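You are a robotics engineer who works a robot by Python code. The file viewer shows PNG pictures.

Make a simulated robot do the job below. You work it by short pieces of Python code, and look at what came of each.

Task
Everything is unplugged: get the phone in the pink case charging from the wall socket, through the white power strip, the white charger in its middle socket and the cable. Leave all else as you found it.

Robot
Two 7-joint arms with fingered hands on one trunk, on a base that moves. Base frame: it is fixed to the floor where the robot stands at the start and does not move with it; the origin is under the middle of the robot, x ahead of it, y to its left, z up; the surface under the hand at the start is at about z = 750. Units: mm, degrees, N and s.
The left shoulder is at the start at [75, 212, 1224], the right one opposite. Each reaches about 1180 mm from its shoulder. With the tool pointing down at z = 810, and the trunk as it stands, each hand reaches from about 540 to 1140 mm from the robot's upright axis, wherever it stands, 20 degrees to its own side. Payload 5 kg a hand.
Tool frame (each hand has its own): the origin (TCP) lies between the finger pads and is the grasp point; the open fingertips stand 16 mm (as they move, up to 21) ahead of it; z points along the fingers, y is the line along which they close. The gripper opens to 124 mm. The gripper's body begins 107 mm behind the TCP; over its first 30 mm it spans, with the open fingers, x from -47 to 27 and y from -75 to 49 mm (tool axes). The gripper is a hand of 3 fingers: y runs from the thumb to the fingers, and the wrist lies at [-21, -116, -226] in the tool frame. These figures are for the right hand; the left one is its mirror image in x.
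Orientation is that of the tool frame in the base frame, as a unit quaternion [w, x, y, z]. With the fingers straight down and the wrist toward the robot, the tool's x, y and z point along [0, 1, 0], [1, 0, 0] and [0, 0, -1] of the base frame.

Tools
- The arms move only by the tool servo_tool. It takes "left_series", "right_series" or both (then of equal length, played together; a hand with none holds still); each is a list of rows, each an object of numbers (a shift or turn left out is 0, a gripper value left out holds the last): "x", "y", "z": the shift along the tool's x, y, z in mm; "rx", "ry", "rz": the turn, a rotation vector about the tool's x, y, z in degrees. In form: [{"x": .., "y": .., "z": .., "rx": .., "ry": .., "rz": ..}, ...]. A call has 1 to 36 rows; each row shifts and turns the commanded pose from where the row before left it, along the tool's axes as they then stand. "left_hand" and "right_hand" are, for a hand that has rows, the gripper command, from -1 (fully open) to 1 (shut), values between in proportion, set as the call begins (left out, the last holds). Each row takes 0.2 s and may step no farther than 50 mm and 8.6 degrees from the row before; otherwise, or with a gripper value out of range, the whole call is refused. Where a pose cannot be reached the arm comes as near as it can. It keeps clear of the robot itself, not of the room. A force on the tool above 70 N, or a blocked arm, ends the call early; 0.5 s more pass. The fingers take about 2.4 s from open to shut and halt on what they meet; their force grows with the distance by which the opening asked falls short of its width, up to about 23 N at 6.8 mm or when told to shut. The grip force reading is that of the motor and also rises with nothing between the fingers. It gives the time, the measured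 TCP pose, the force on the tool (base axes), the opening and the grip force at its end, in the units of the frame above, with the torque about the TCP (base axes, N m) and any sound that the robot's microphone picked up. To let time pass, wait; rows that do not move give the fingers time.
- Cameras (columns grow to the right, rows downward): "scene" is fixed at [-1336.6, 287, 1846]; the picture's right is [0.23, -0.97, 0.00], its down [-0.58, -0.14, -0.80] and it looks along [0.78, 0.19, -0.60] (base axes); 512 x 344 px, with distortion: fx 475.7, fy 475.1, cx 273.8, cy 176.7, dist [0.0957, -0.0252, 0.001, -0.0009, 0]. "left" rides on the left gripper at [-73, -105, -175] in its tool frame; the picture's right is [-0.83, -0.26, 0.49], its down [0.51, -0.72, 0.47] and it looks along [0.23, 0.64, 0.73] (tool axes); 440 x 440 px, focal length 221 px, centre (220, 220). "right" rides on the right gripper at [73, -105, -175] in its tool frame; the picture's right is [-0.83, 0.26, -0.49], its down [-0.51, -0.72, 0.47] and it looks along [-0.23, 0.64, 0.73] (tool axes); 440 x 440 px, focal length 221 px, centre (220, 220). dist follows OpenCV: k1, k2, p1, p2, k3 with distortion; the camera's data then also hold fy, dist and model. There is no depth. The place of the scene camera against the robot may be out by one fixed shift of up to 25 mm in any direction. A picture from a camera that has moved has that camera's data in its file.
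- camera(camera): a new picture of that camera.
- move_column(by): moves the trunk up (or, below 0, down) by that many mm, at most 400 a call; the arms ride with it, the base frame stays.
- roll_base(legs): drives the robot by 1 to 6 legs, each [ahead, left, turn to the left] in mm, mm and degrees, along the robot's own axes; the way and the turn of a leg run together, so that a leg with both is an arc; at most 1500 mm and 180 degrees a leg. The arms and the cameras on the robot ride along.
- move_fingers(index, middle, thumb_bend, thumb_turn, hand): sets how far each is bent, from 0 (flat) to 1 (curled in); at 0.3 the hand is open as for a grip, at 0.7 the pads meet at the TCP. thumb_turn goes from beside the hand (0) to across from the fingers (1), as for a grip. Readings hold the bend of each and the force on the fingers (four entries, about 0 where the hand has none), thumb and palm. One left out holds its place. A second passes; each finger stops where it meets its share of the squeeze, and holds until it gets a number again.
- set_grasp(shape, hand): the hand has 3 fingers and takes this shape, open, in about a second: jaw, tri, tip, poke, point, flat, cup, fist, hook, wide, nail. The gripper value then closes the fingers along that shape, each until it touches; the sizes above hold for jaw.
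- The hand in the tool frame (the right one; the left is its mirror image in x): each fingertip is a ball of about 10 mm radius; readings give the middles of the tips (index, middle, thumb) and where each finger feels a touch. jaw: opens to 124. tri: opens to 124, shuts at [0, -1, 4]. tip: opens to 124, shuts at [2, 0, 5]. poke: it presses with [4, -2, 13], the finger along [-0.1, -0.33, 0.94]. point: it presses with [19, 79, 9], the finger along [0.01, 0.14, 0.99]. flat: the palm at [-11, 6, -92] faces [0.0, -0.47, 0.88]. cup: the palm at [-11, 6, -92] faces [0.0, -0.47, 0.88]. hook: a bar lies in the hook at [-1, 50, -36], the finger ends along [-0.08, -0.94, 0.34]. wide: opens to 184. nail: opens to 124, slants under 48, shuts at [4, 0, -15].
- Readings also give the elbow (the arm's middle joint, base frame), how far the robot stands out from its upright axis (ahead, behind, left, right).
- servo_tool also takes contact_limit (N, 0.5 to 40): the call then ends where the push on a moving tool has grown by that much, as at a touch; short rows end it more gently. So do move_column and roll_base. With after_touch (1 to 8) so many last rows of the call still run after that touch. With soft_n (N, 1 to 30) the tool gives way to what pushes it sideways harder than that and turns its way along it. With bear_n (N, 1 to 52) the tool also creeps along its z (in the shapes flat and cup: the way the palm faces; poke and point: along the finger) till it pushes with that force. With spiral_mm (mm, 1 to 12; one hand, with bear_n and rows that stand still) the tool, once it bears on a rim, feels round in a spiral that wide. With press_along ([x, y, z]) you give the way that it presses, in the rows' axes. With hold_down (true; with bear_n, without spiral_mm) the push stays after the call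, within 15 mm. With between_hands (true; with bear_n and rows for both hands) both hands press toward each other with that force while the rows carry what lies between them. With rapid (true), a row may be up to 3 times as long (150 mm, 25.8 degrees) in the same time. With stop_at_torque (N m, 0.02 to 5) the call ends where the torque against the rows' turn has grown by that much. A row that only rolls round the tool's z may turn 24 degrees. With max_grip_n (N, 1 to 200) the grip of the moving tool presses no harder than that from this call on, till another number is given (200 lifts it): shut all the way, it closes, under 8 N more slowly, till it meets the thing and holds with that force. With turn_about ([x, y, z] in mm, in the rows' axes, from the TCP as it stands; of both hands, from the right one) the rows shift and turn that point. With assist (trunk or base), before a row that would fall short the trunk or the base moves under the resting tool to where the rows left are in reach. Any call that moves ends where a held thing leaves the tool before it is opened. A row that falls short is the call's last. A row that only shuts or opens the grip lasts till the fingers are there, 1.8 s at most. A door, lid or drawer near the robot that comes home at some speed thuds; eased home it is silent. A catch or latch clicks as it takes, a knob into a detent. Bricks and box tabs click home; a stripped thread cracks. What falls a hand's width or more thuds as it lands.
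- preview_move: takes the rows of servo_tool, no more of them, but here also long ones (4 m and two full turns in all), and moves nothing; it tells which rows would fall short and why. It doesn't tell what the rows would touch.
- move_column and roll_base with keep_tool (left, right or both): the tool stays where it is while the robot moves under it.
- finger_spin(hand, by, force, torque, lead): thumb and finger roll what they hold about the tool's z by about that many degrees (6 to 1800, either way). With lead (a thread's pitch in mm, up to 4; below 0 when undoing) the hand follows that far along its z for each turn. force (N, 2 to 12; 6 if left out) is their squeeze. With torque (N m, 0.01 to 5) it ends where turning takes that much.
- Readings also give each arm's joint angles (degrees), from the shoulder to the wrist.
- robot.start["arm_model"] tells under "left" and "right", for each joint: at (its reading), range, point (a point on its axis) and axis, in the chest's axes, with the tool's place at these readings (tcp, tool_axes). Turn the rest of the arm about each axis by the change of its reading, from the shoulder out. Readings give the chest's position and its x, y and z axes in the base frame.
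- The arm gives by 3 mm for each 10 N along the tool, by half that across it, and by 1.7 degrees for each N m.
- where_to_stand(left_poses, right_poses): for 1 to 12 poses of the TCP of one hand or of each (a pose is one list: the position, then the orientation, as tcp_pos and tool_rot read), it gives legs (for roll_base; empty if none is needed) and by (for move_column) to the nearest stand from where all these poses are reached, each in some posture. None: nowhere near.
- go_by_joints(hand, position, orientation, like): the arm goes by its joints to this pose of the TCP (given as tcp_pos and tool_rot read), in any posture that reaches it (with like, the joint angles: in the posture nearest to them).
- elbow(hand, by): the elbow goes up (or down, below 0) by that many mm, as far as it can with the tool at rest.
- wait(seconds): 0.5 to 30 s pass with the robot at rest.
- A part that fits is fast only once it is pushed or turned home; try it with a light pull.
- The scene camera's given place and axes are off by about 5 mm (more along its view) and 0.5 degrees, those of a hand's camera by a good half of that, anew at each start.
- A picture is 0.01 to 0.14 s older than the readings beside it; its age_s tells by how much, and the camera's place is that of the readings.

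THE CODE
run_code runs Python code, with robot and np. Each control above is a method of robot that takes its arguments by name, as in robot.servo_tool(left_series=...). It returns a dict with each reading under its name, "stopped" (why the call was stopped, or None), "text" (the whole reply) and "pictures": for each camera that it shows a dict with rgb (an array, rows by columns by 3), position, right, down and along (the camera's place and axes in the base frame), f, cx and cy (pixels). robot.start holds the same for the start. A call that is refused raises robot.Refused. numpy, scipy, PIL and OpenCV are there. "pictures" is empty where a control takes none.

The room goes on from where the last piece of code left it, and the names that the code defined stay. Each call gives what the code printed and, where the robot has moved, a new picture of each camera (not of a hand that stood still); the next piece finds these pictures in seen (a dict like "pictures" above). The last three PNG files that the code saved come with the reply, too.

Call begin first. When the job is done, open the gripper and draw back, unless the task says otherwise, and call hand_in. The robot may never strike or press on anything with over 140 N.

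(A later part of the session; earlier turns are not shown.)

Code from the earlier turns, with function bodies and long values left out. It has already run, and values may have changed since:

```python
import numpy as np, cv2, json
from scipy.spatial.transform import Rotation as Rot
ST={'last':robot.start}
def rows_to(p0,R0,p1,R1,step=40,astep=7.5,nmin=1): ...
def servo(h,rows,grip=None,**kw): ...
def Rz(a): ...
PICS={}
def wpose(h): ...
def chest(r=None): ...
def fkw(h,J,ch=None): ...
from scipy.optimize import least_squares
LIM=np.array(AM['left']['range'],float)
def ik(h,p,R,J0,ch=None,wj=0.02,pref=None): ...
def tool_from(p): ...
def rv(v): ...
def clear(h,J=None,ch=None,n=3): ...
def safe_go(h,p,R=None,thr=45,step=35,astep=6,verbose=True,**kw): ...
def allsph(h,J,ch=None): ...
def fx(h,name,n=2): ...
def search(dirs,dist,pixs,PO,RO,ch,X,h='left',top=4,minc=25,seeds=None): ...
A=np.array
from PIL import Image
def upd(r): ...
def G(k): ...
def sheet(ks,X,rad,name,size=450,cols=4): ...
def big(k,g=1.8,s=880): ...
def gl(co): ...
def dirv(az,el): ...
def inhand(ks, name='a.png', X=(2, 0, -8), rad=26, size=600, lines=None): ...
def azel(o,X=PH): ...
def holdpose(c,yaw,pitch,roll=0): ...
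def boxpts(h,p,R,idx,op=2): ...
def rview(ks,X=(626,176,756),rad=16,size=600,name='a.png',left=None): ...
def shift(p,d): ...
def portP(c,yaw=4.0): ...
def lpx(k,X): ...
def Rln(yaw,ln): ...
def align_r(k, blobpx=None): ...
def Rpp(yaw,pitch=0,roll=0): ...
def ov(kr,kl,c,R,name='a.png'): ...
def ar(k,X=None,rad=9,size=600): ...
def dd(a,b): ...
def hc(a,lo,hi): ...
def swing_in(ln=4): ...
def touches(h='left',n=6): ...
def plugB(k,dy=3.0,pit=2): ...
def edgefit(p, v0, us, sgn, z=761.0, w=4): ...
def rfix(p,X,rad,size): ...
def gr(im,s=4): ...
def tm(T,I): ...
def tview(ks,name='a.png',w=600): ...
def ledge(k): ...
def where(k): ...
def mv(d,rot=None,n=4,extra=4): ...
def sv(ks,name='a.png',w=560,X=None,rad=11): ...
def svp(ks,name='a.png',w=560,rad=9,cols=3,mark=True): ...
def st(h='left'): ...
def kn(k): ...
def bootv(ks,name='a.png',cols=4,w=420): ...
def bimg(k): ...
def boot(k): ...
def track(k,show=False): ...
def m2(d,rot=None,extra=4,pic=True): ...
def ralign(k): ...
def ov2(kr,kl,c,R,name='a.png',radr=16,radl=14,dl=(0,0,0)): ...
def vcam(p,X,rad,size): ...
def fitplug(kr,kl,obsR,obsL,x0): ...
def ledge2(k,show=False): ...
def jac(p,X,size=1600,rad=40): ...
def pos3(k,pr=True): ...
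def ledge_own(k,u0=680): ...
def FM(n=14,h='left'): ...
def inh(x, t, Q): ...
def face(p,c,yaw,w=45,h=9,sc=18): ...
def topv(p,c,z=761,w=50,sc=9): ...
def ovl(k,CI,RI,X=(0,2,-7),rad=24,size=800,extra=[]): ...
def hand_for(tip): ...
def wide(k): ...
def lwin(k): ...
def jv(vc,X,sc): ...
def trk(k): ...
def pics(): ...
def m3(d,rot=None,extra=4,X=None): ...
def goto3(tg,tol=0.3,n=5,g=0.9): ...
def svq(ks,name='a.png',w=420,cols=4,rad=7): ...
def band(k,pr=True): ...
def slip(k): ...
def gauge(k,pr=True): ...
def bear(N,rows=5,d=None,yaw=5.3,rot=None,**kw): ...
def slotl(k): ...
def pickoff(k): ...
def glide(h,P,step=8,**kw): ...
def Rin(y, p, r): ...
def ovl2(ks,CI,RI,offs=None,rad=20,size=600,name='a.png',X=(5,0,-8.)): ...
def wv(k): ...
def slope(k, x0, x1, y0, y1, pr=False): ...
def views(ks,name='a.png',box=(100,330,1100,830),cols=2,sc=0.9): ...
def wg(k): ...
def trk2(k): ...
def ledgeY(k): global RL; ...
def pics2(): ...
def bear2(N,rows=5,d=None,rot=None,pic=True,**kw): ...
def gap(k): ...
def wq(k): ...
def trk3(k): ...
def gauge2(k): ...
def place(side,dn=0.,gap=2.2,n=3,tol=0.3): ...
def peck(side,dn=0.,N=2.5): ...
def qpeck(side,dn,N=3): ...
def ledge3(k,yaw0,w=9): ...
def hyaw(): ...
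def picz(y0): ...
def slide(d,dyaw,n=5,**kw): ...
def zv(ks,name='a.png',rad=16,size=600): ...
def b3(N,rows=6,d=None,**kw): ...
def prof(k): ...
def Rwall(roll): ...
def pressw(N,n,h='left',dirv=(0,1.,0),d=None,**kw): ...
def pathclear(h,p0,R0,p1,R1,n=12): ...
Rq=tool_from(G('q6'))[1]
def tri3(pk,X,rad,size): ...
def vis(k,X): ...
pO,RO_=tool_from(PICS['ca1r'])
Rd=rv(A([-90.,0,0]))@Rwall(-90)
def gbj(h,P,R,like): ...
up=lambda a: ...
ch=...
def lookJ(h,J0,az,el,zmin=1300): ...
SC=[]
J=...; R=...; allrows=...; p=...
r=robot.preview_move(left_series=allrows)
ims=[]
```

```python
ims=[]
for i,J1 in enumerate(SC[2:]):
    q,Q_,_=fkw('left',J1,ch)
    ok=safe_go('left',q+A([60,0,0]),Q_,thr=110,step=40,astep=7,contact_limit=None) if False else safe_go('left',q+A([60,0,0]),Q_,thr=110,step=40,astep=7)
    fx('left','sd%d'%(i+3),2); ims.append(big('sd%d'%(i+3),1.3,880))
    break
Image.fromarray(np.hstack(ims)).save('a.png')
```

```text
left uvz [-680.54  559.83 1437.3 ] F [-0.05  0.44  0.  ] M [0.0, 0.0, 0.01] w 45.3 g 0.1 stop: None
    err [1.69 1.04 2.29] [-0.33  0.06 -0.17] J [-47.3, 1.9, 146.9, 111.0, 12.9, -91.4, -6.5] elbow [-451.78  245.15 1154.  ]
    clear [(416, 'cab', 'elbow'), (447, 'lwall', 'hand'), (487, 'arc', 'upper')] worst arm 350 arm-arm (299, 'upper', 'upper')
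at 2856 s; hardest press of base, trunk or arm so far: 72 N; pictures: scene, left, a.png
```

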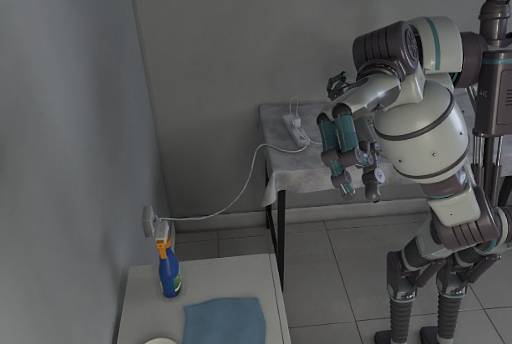

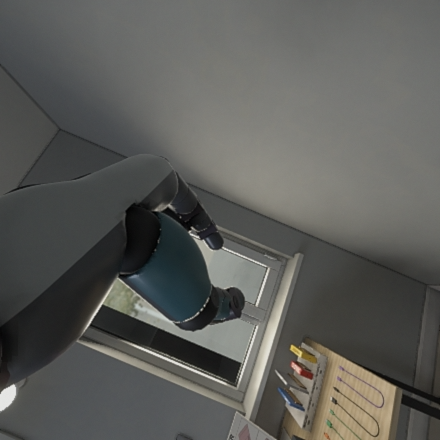

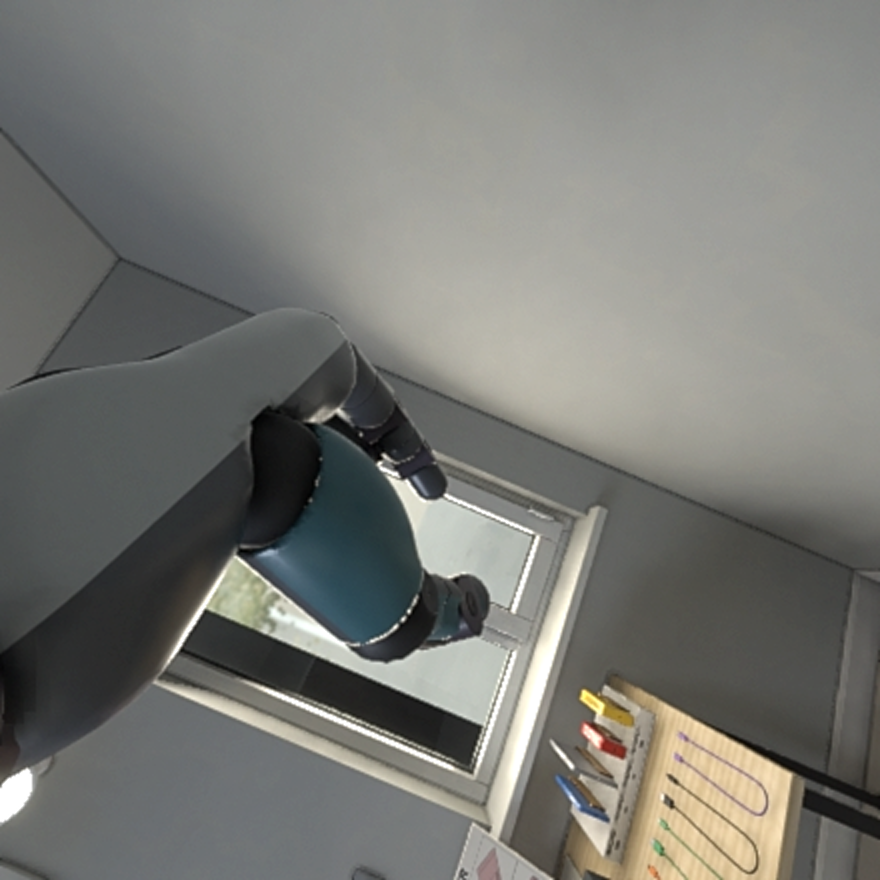

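```python
ims=[]
p,R=wpose('left')
for i,(P_,a) in enumerate([(A([-820,380,1420.]),30),(A([-880,180,1420.]),62)]):
    ok=safe_go('left',P_,Rz(a)@R,thr=110,step=40,astep=7)
    fx('left','sd%d'%(i+4),3); ims.append(np.rot90(big('sd%d'%(i+4),1.3,880),-1))
    if not ok: break
Image.fromarray(np.hstack(ims)).save('a.png')
```

```text
left uvz [-820.23  378.44 1422.5 ] F [ 0.49 -0.4   0.1 ] M [0.0, 0.0, -0.01] w 45.3 g 0.0 stop: None
    err [-0.23 -1.56  2.5 ] [ 0.53 -0.03 -0.41] J [-49.5, -7.4, 146.6, 97.8, -3.1, -90.2, 0.4] elbow [-456.4   165.89 1173.8 ]
    clear [(487, 'arc', 'upper'), (487, 'cab', 'elbow'), (548, 'lwall', 'cam')] worst arm 441 arm-arm (298, 'upper', 'upper')
left uvz [-880.04  178.88 1417.3 ] F [ 0.42 -0.58 -0.7 ] M [-0.03, 0.02, 0.02] w 45.3 g 0.0 stop: None
    err [-0.04 -1.12 -2.7 ] [-0.14 -0.14  0.31] J [-53.9, -12.8, 145.9, 81.1, -20.8, -94.8, 8.6] elbow [-459.09  122.51 1206.6 ]
    clear [(487, 'arc', 'upper'), (545, 'cab', 'elbow'), (563, 'table', 'upper')] worst arm 487 arm-arm (292, 'upper', 'upper')
at 2863 s; hardest press of base, trunk or arm so far: 72 N; pictures: scene, left, a.png
```

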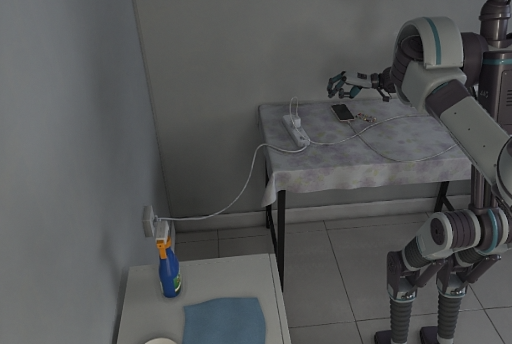

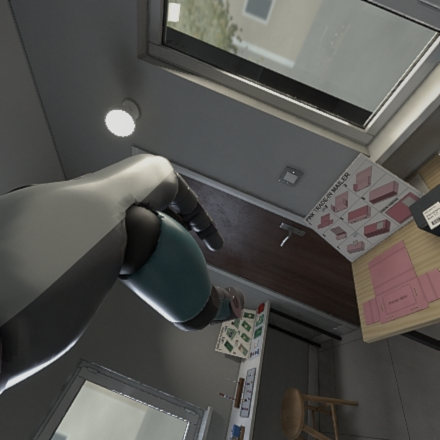

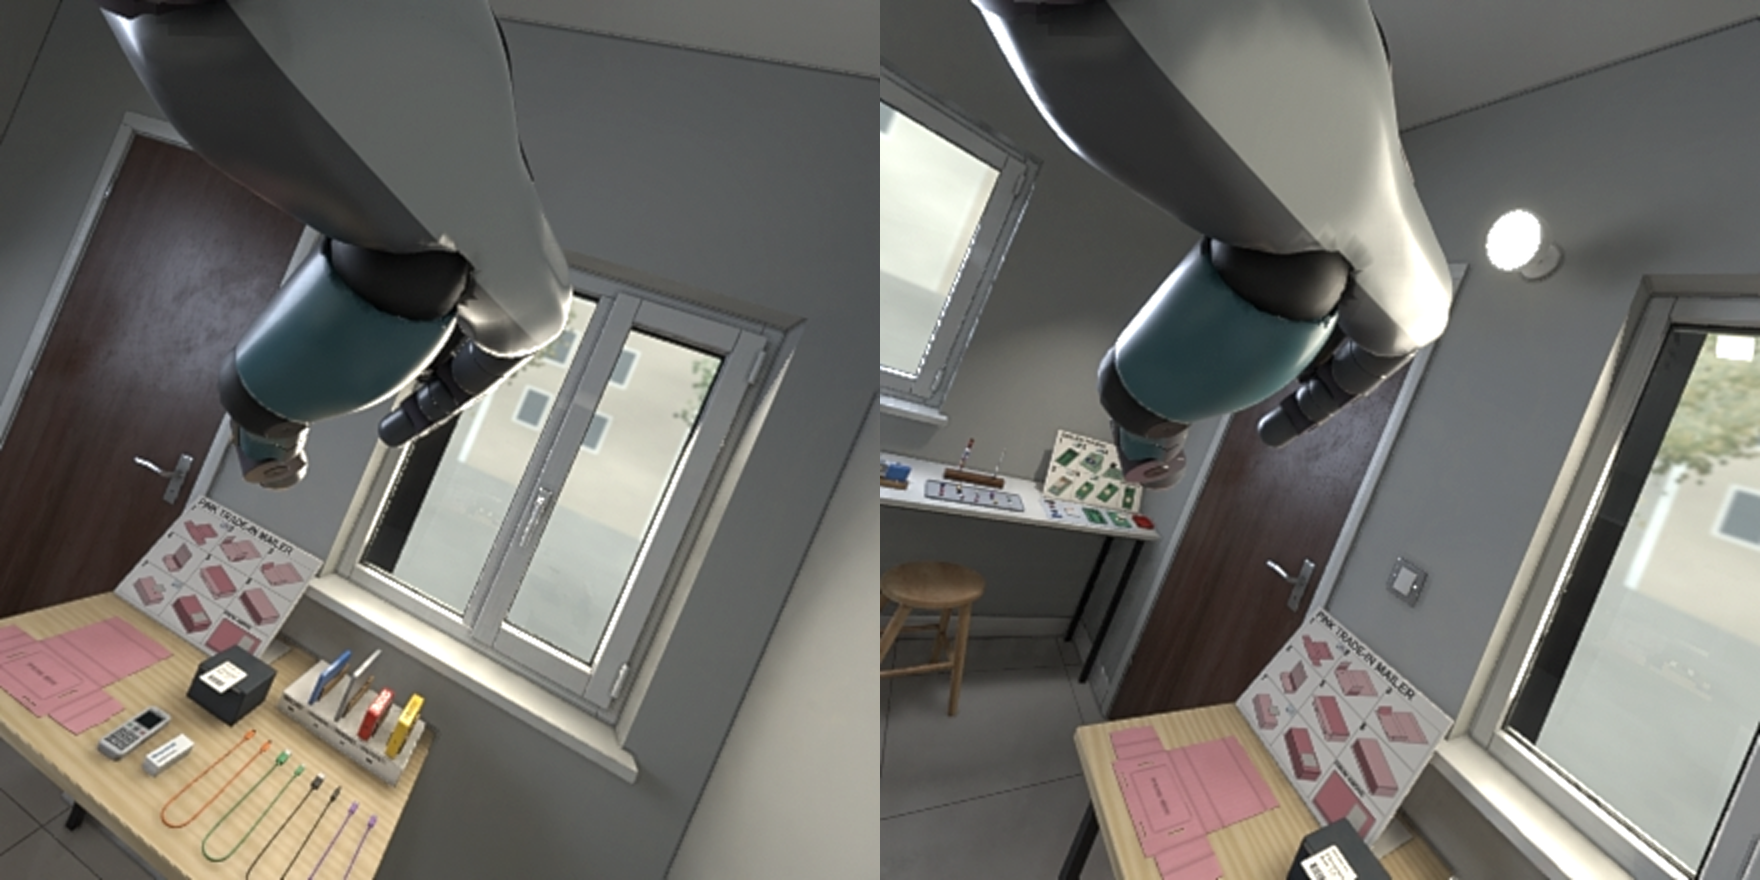

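```python
for k in ['sd4','sd3','sd2']:
    P_,R_=tool_from(PICS[k]); ok=safe_go('left',P_,R_,thr=110,step=40,astep=7,verbose=False)
    if not ok: break
print(wpose('left')[0],ST['last']['left_joint angles'],clear('left'))
print([k for k in PICS['q6'].keys()])
for k in ['y11r','y18r','i5','q5r','q6','q6r','s0','s1','s2','s2r']:
    print(k,{kk:PICS[k][kk] for kk in PICS[k] if kk in('clock','t','time')})
Image.fromarray(np.vstack([np.hstack([big(k,1.5,640) for k in ['q5r','q6','q6r']]),np.hstack([big(k,1.5,640) for k in ['s0r','s2r','i5']])])).save('a.png')
```

```text
[-484.02  768.94 1444.8 ] [-46.2, 16.5, 141.9, 114.1, 30.4, -85.6, -8.6] [(293, 'lwall', 'hand'), (339, 'cab', 'elbow'), (424, 'bottle', 'fore')]
['position', 'right', 'down', 'along', 'f', 'cx', 'cy', 'age_s', 'rgb', 'hand', 'tcp']
y11r {}
y18r {}
i5 {}
q5r {}
q6 {}
q6r {}
s0 {}
s1 {}
s2 {}
s2r {}
at 2874 s; hardest press of base, trunk or arm so far: 72 N; pictures: scene, left, a.png
```

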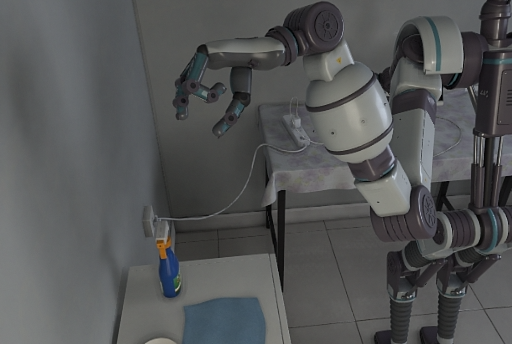

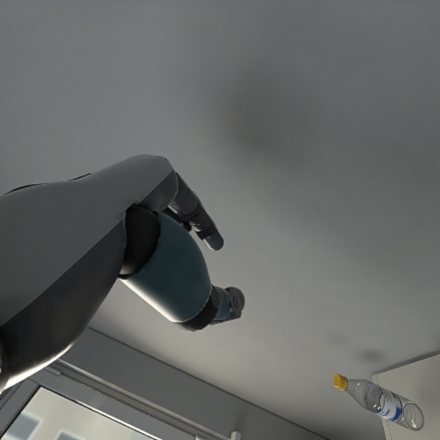

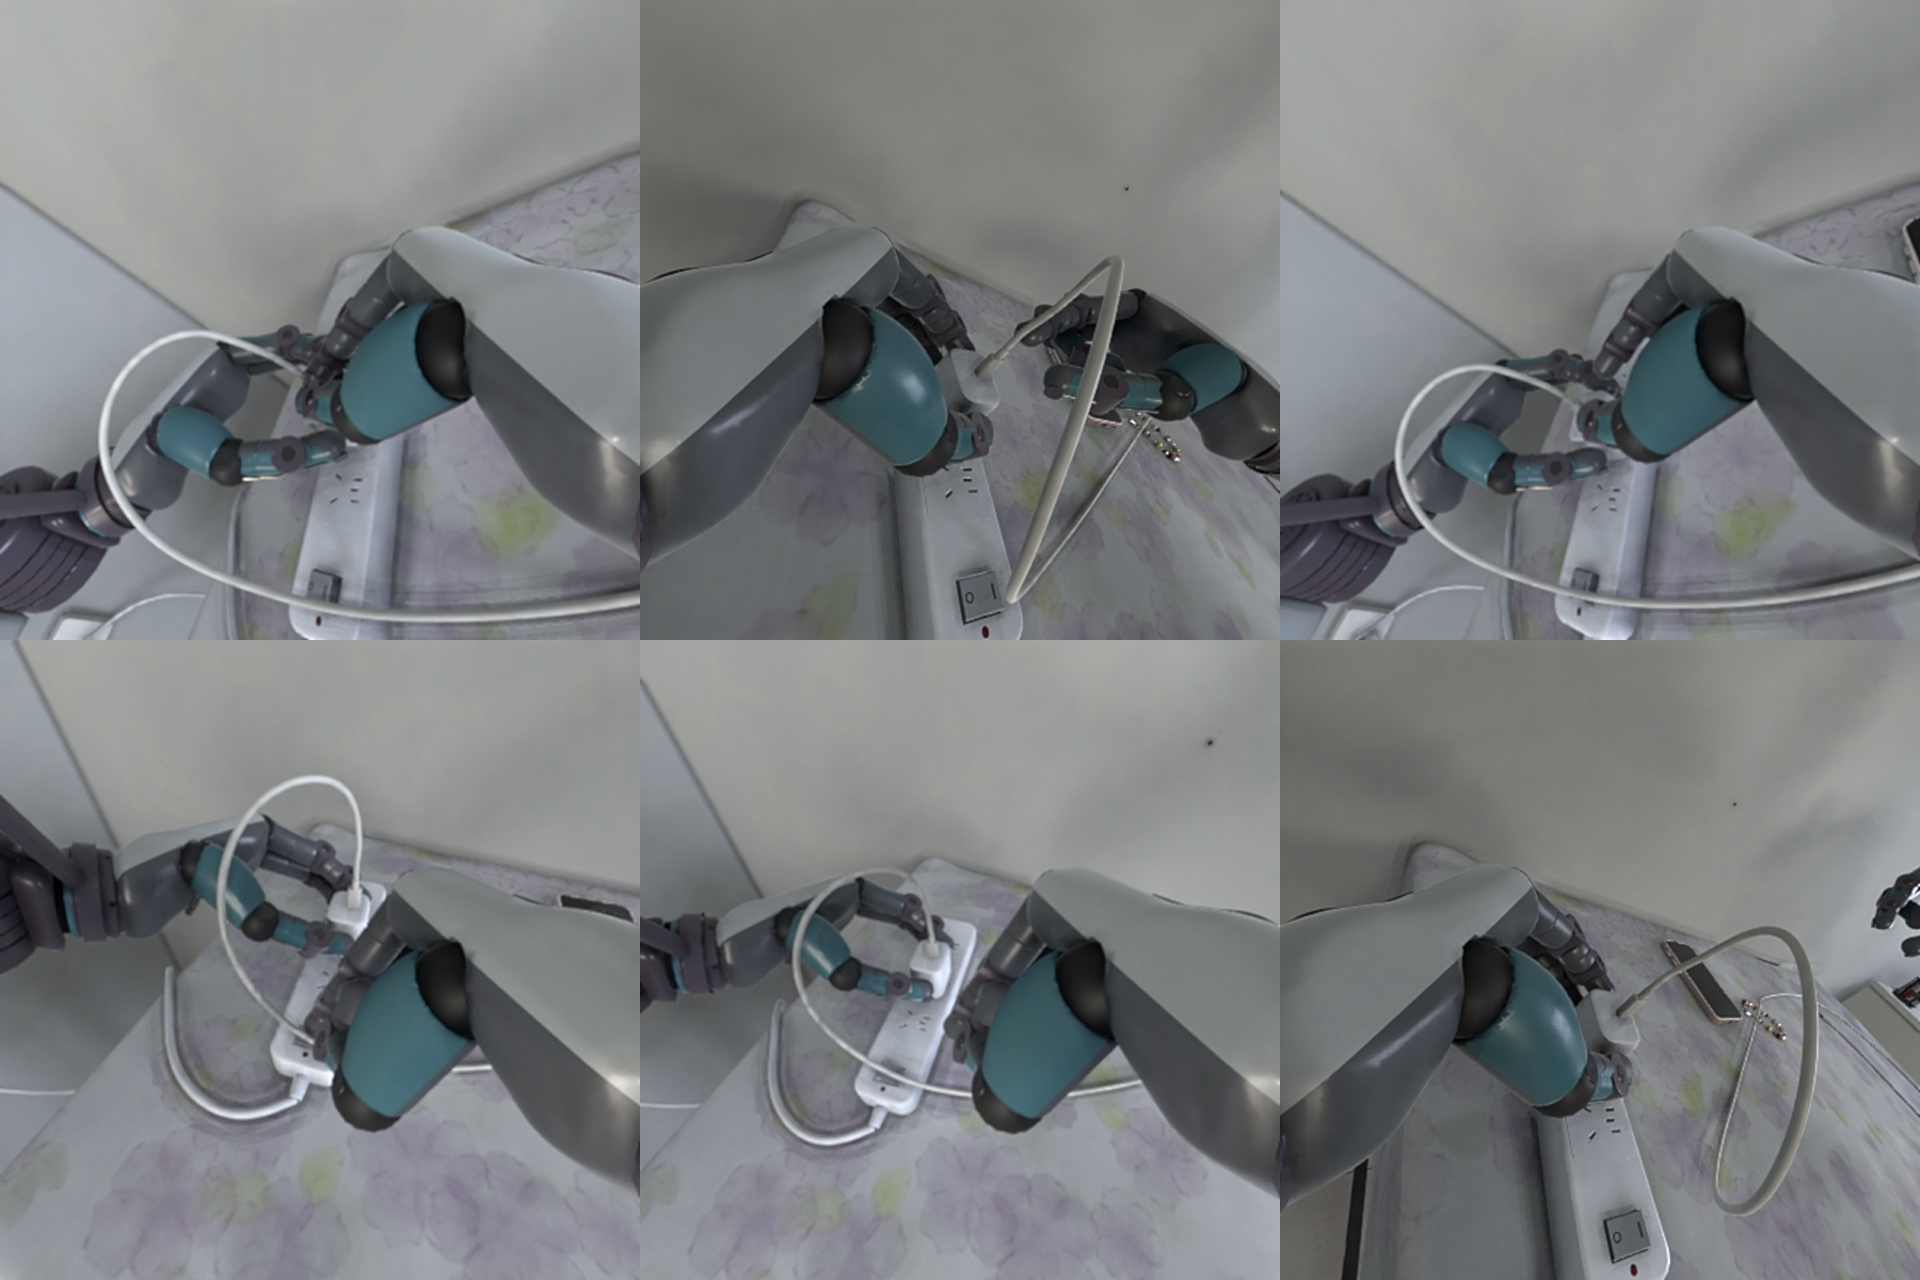

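```python
for k in ['sd1','sc1']:
    P_,R_=tool_from(PICS[k]); ok=safe_go('left',P_,R_,thr=110,step=40,astep=7,verbose=False)
    if not ok: break
print(wpose('left')[0],ST['last']['left_joint angles'],clear('left'))
ch=chest(); PO,RO=allsph('left',ST['last']['left_joint angles'],ch)
JR=ST['last']['right_joint angles']
search({'top':(-0.45,-0.2,1)},260,[(330,150),(100,130),(220,90)],PO,RO,ch,A([700,186,761.]),h='right',top=6,minc=50,seeds=[JR,[50,20,-40,80,20,-40,0]])
```

```text
[ 255.03  805.95 1330.8 ] [-44.8, 62.5, 87.2, 134.4, 7.6, -95.5, -9.5] [(190, 'bottle', 'elbow'), (303, 'lwall', 'hand'), (335, 'cab', 'elbow')]
top 20
   77 154 (100, 130) 165 [696.  25. 838.] z [-0.13, -0.43, -0.89] y [0.93, 0.25, -0.26] [ 92.  18. -90.  87.  42. -86.  48.] [ 446. -326. 1141.]
   77 121 (100, 130) 165 [696.  25. 838.] z [-0.13, -0.43, -0.89] y [0.93, 0.25, -0.26] [  61.    5.  -45.   87.    4. -100.   16.] [ 332. -230.  945.]
   70 104 (220, 90) 165 [701.  28. 839.] z [-0.08, -0.78, -0.63] y [0.52, 0.5, -0.69] [ 93.   8. -90.  71.  52. -92.   2.] [ 459. -244. 1142.]
   63 109 (220, 90) 150 [733.  41. 856.] z [0.14, -0.83, -0.54] y [0.43, 0.54, -0.72] [ 88.   5. -83.  70.  38. -95. -14.] [ 449. -219. 1113.]
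   63 110 (220, 90) 150 [733.  41. 856.] z [0.14, -0.83, -0.54] y [0.43, 0.54, -0.72] [ 93.   5. -90.  70.  44. -92. -10.] [ 460. -222. 1142.]
   70 104 (220, 90) 165 [701.  28. 839.] z [-0.08, -0.78, -0.63] y [0.52, 0.5, -0.69] [  79.    5.  -67.   71.   30. -103.  -10.] [ 416. -222. 1048.]
at 2887 s; hardest press of base, trunk or arm so far: 72 N; pictures: scene, left
```

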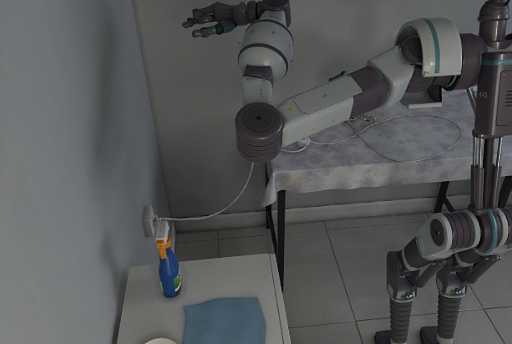

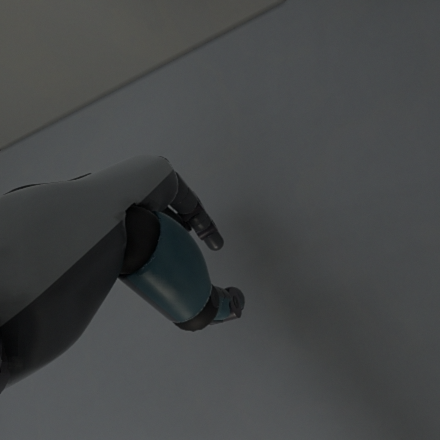

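```python
Rdn=np.c_[[0,1.,0],[1.,0,0],[0,0,-1.]]
p,R=wpose('right')
safe_go('right',p+A([0,-60,70.]),R,thr=50,step=30)
safe_go('right',A([640,70,930.]),rv(A([0,8,0.]))@Rdn,thr=50,step=30,astep=7)
fx('right','cf1',5)
Image.fromarray(np.hstack([big('cf1',1.3,900),topv(G('cf1'),(700,186),761,112.5,4)[:900,:900]])).save('a.png')
```

```text
right uvz [620.92 212.81 970.6 ] F [-0.13 -0.06  0.8 ] M [0.03, 0.01, -0.01] w 39.3 g 0.0 stop: None
    err [-1.97 -0.08  3.2 ] [0. 0. 0.] J [95.3, 29.8, -100.1, 98.5, 46.2, 9.7, 16.4] elbow [ 420.1  -421.57 1173.9 ]
    clear [(191, 'bwall', 'hand'), (204, 'arc', 'hand'), (224, 'table', 'cam')] worst arm 193 arm-arm (299, 'upper', 'upper')
right uvz [641.33  69.72 928.5 ] F [0.07 0.19 0.9 ] M [-0.0, -0.01, 0.01] w 39.3 g 0.0 stop: None
    err [ 1.33 -0.28 -1.5 ] [0.07 0.14 0.08] J [74.0, 18.5, -60.4, 103.8, 29.7, -98.9, 62.5] elbow [ 386.47 -336.41 1031.8 ]
    clear [(148, 'bwall', 'hand'), (205, 'table', 'elbow'), (247, 'phone', 'hand')] worst arm 190 arm-arm (299, 'upper', 'upper')
at 2896 s; hardest press of base, trunk or arm so far: 72 N; pictures: scene, right, a.png
```

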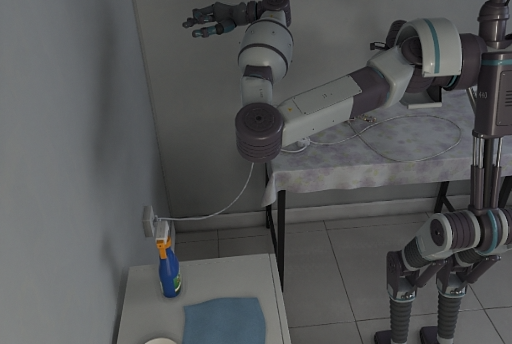

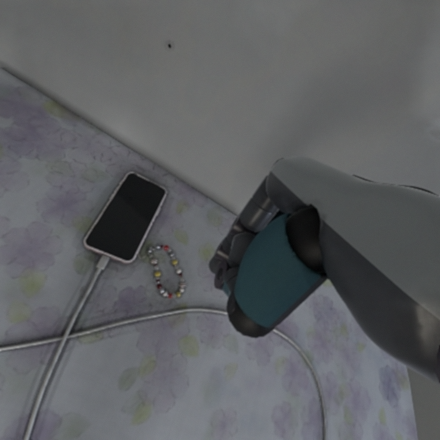

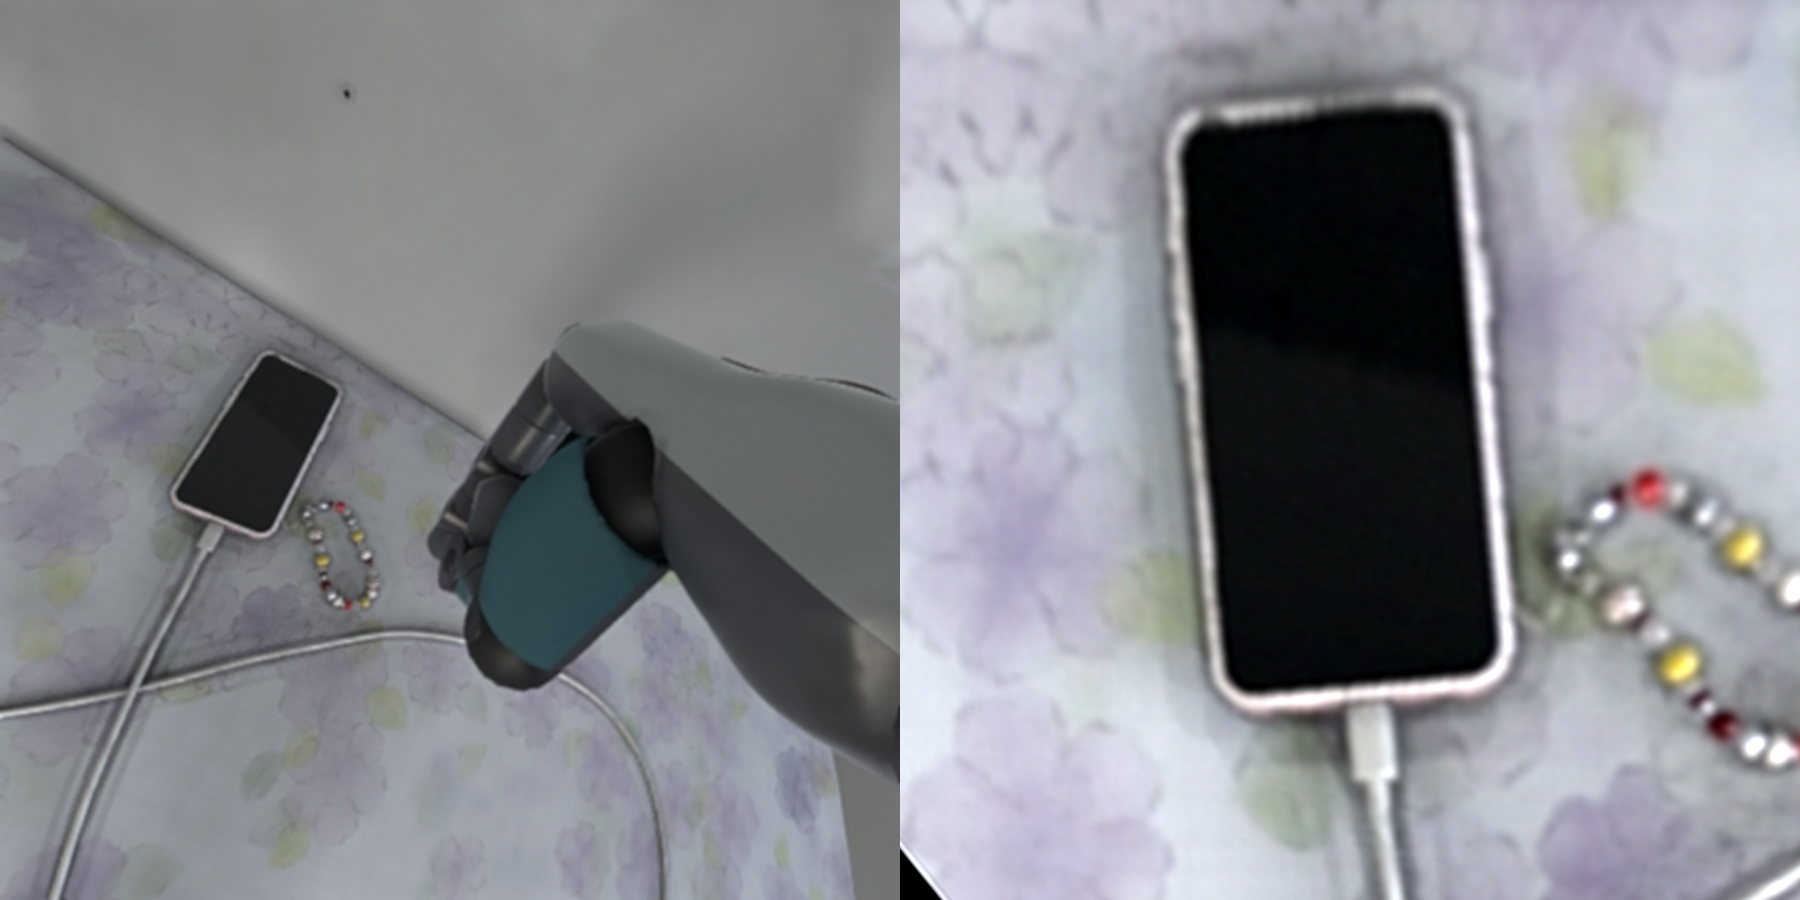

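```python
ks=list(PICS.keys()); i=ks.index('aa1'); print(ks[i-14:i+8])
for k in ks[i-14:i+4]:
    print(k,PICS[k]['hand'],tool_from(PICS[k])[0].round(1))
```

```text
['z61l', 'z62', 'z62l', 'z63', 'z63l', 'z64', 'z64l', 'z65', 'z65l', 'z66', 'z66l', 'z67', 'z67l', 'aa0', 'aa1', 'aa2', 'aa3', 'aa4', 'aa5', 'aa6', 'aa7', 'aa7r']
z61l left [662.7 195.1 750.5]
z62 right [792.6 143.  778.5]
z62l left [660.9 191.5 747.5]
z63 right [792.6 143.  778.4]
z63l left [651.5 189.8 748.3]
z64 right [792.7 143.  778.4]
z64l left [642.7 185.8 747.7]
z65 right [792.7 143.  778.4]
z65l left [632.9 183.3 748.5]
z66 right [792.6 143.  778.4]
z66l left [622.3 180.8 749.4]
z67 right [792.5 143.  778.5]
z67l left [604.8 180.7 835.9]
aa0 right [734.  398.9 811.6]
aa1 left [ 557.1  402.1 1088.2]
aa2 right [620.7 271.7 900.6]
aa3 left [180.1 926.3 692.9]
aa4 left [201.4 939.2 600.8]
at 2896 s; hardest press of base, trunk or arm so far: 72 N; pictures: none, as the robot has not moved
```

```python
for k in ks[i-50:i-12]:
    print(k,PICS[k]['hand'],tool_from(PICS[k])[0].round(1),end=' | ')
sheet(['z%d'%j for j in range(48,60)],(684,187,755),22,'a.png',size=480,cols=4)
```

```text
z43l left [659.7 197.5 747. ] | z44 right [792.8 143.5 777.9] | z44l left [658.1 195.6 747.1] | z45 right [792.4 143.4 778.4] | z45l left [658.6 195.7 747. ] | z46 right [792.3 142.9 778.5] | z46l left [659.1 195.9 746.7] | z47 right [792.6 142.9 778.3] | z47l left [658.9 196.1 747.2] | z48 right [792.3 142.9 778.7] | z48l left [659.6 194.7 746.6] | z49 right [792.3 142.9 778.3] | z49l left [658.8 196.  749.2] | z50 right [791.8 142.9 779.1] | z50l left [659.8 196.4 747.2] | z51 right [791.3 143.7 779.4] | z51l left [661.2 197.1 748.1] | z52 right [791.8 142.3 778.4] | z52l left [662.4 197.5 747.8] | z53 right [791.9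 142.3 778.7] | z53l left [660.7 197.9 748.6] | z54 right [791.8 142.4 778.6] | z54l left [660.8 197.4 748.8] | z55 right [791.7 142.3 778.6] | z55l left [661.  197.3 748.2] | z56 right [792.  142.3 778.4] | z56l left [661.2 197.6 748.4] | z57 right [791.8 142.3 778.8] | z57l left [661.6 196.9 748.9] | z58 right [791.9 142.4 778.6] | z58l left [661.2 196.  749.3] | z59 right [792.  143.4 778.3] | z59l left [662.1 196.7 748.2] | z60 right [792.1 143.5 778.2] | z60l left [664.4 195.3 748.3] | z61 right [792.6 142.9 778.4] | z61l left [662.7 195.1 750.5] | z62 right [792.6 143.  778.5] |
at 2896 s; hardest press of base, trunk or arm so far: 72 N; pictures: a.png
```

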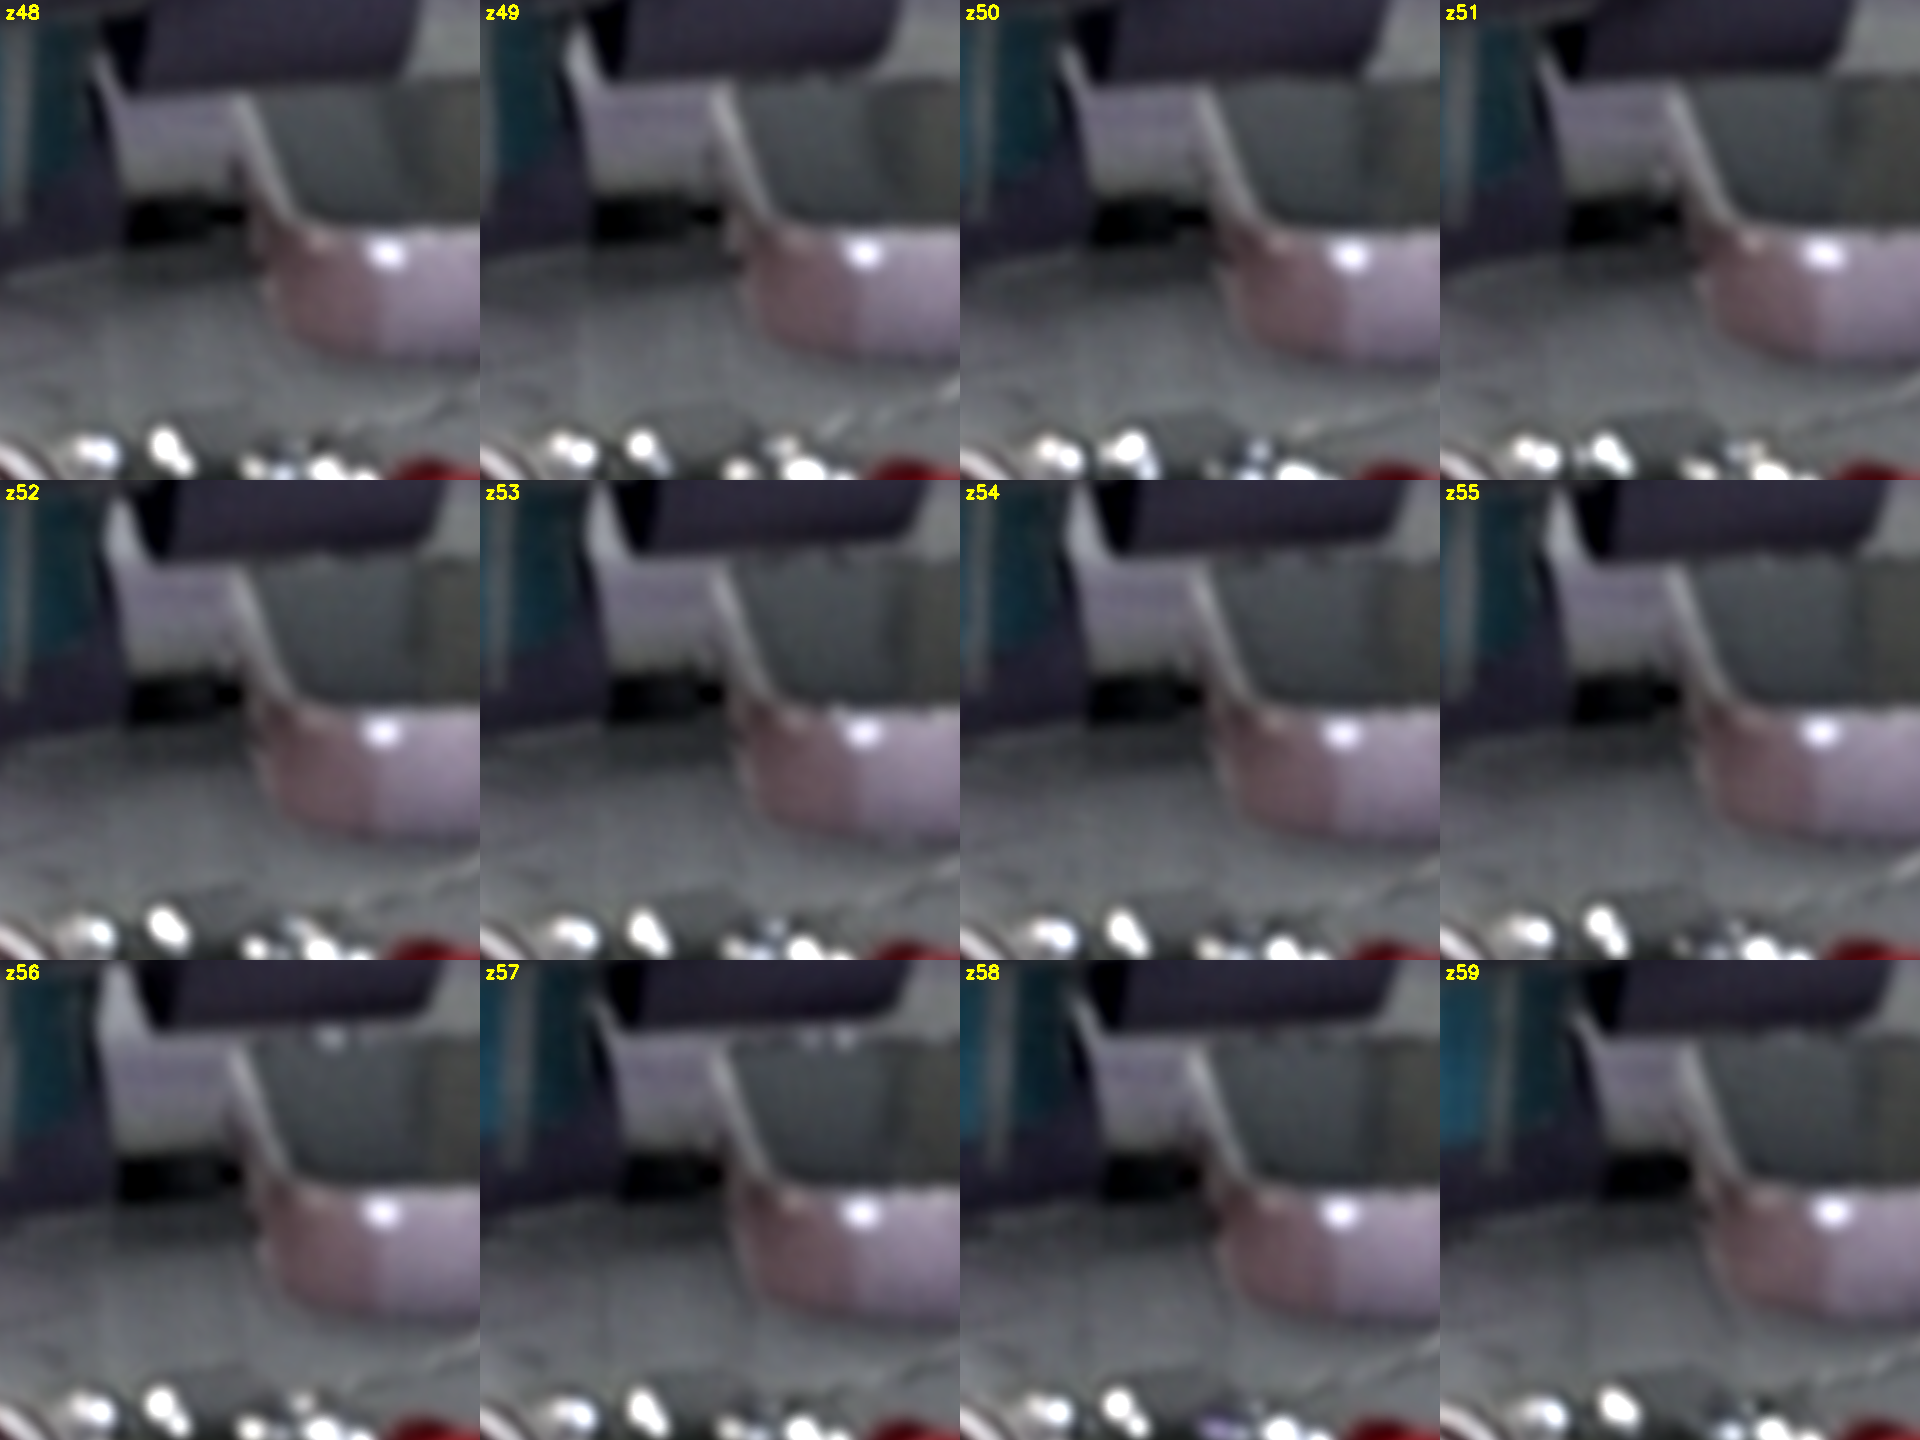

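```python
ch=chest(); p,R=wpose('left'); J=A(ST['last']['left_joint angles'])
way2=[(A([480,760,1120.]),rv(A([-45.,0,0]))@Rwall(-90)),(A([540,640,1040.]),Rd),(A([560,560,980.]),Rq),(A([578,488,842.]),Rq)]
allrows=[]
for P_,R_ in way2:
    rvv=Rot.from_matrix(R.T@R_).as_rotvec()
    for t in np.linspace(0,1,9)[1:]:
        J,e,a=ik('left',p+(P_-p)*t,R@Rot.from_rotvec(rvv*t).as_matrix(),J,ch)
        if t in(0.5,1): print(round(e,1),J.round().tolist(),clear('left',J,ch,2))
    allrows+=rows_to(p,R,P_,R_,120,25); p,R=P_,R_
r=robot.preview_move(left_series=allrows); print(r['text'][:500])
```

```text
0.0 [-43.0, 68.0, 78.0, 129.0, 23.0, -86.0, 0.0] [(192, 'bottle', 'elbow'), (304, 'arc', 'cam')]
0.0 [-43.0, 75.0, 69.0, 117.0, 38.0, -67.0, 5.0] [(213, 'bottle', 'elbow'), (254, 'arc', 'cam')]
0.0 [-41.0, 79.0, 67.0, 112.0, 59.0, -63.0, 9.0] [(230, 'bottle', 'elbow'), (266, 'arc', 'cam')]
0.0 [-41.0, 82.0, 62.0, 105.0, 80.0, -53.0, 10.0] [(235, 'arc', 'hand'), (249, 'bottle', 'elbow')]
0.0 [-40.0, 83.0, 52.0, 95.0, 120.0, -42.0, -3.0] [(211, 'arc', 'hand'), (247, 'bottle', 'elbow')]
0.0 [-5.0, 80.0, 7.0, 87.0, 163.0, -43.0, -23.0] [(165, 'arc', 'hand'), (206, 'mains3', 'hand')]
0.0 [10.0, 73.0, -8.0, 86.0, 156.0, -40.0, -23.0] [(113, 'arc', 'hand'), (141, 'mains3', 'hand')]
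0.0 [17.0, 66.0, -15.0, 83.0, 151.0, -38.0, -25.0] [(76, 'arc', 'hand'), (81, 'mains3', 'hand')]
every row is in reach
left fingertips at the last pose, as now bent (base frame): [[400.0, 673.0, 839.0], [338.0, 708.0, 854.0], [343.0, 643.0, 839.0]]
at 2896 s; hardest press of base, trunk or arm so far: 72 N; pictures: scene
```

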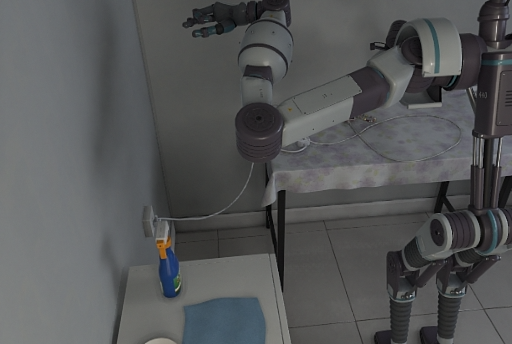

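```python
upd(robot.set_grasp(shape='jaw',hand='left')); servo('left',[{}]*4,grip=-0.25)
for P_,R_ in way2:
    ok=safe_go('left',P_,R_,thr=45,step=35,astep=7)
    if not ok: break
safe_go('right',A([620,210,970.]),RO_,thr=50,step=30,astep=7)
safe_go('right',pO,RO_,thr=50,step=30,astep=7)
fx('left','cg1',3); fx('right','cg1r',3)
sheet(['cg1','cg1r'],(587,418,823),60,'a.png',size=900,cols=2)
```

```text
left uvz [ 481.31  760.31 1118.7 ] F [-0.51 -1.09  0.8 ] M [-0.03, 0.02, 0.02] w 77.5 g 0.1 stop: None
    err [ 1.31  0.31 -1.3 ] [0.32 0.47 0.28] J [-42.9, 75.7, 68.9, 116.9, 37.6, -67.3, 5.2] elbow [ -68.59  679.1  1248.7 ]
    clear [(215, 'bottle', 'elbow'), (252, 'arc', 'cam'), (292, 'lwall', 'elbow')] worst arm 190 arm-arm (299, 'upper', 'upper')
left uvz [ 537.43  640.11 1039.7 ] F [-0.76 -0.89 -0.1 ] M [0.03, 0.03, -0.01] w 77.5 g 0.1 stop: None
    err [-2.57  0.11 -0.3 ] [-0.19 -0.13  0.12] J [-40.8, 81.8, 61.6, 105.2, 80.4, -53.4, 9.7] elbow [ -20.18  688.2  1266.8 ]
    clear [(236, 'arc', 'hand'), (247, 'bottle', 'elbow'), (271, 'bwall', 'hand')] worst arm 223 arm-arm (299, 'upper', 'upper')
left uvz [557.2  562.45 978.7 ] F [ 0.02  0.63 -0.3 ] M [-0.0, -0.01, 0.02] w 77.5 g 0.1 stop: None
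    err [-2.8   2.45 -1.3 ] [ 0.25 -0.13 -0.23] J [-4.0, 80.4, 5.2, 86.3, 164.1, -42.7, -24.8] elbow [   1.04  681.27 1213.4 ]
    clear [(166, 'arc', 'hand'), (205, 'mains3', 'hand'), (231, 'lwall', 'fore')] worst arm 226 arm-arm (299, 'upper', 'upper')
left uvz [579.11 487.09 844.8 ] F [ 0.14 -0.48 -0.8 ] M [-0.04, 0.01, -0.01] w 77.5 g 0.1 stop: None
    err [ 1.11 -0.91  2.8 ] [-0.03 -0.04 -0.27] J [14.9, 59.5, -4.9, 83.0, 136.3, -43.1, -15.6] elbow [  10.66  621.36 1046.  ]
    clear [(75, 'arc', 'hand'), (84, 'mains3', 'hand'), (89, 'table', 'hand')] worst arm 90 arm-arm (299, 'upper', 'upper')
right uvz [620.77 209.24 968.7 ] F [-0.2  -0.25  0.1 ] M [-0.02, -0.02, 0.01] w 39.3 g 0.0 stop: None
    err [ 0.77 -0.76 -1.3 ] [-0.11  0.17  0.43] J [99.0, 29.4, -104.8, 98.7, 56.0, 12.2, 9.3] elbow [ 427.34 -420.75 1194.8 ]
    clear [(192, 'bwall', 'hand'), (207, 'arc', 'hand'), (226, 'table', 'cam')] worst arm 189 arm-arm (299, 'upper', 'upper')
right uvz [620.75 275.18 901.1 ] F [ 0.13  0.06 -0.1 ] M [-0.03, -0.01, -0.01] w 39.3 g 0.0 stop: None
    err [0.45 3.   1.33] [-0.08  0.12 -0.08] J [90.4, 21.3, -101.2, 89.6, 54.3, 11.6, 5.3] elbow [ 428.2  -353.32 1128.2 ]
    clear [(123, 'arc', 'hand'), (158, 'table', 'cam'), (164, 'phone', 'hand')] worst arm 163 arm-arm (299, 'upper', 'upper')
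at 2926 s; hardest press of base, trunk or arm so far: 72 N; pictures: scene, right, left, a.png
```

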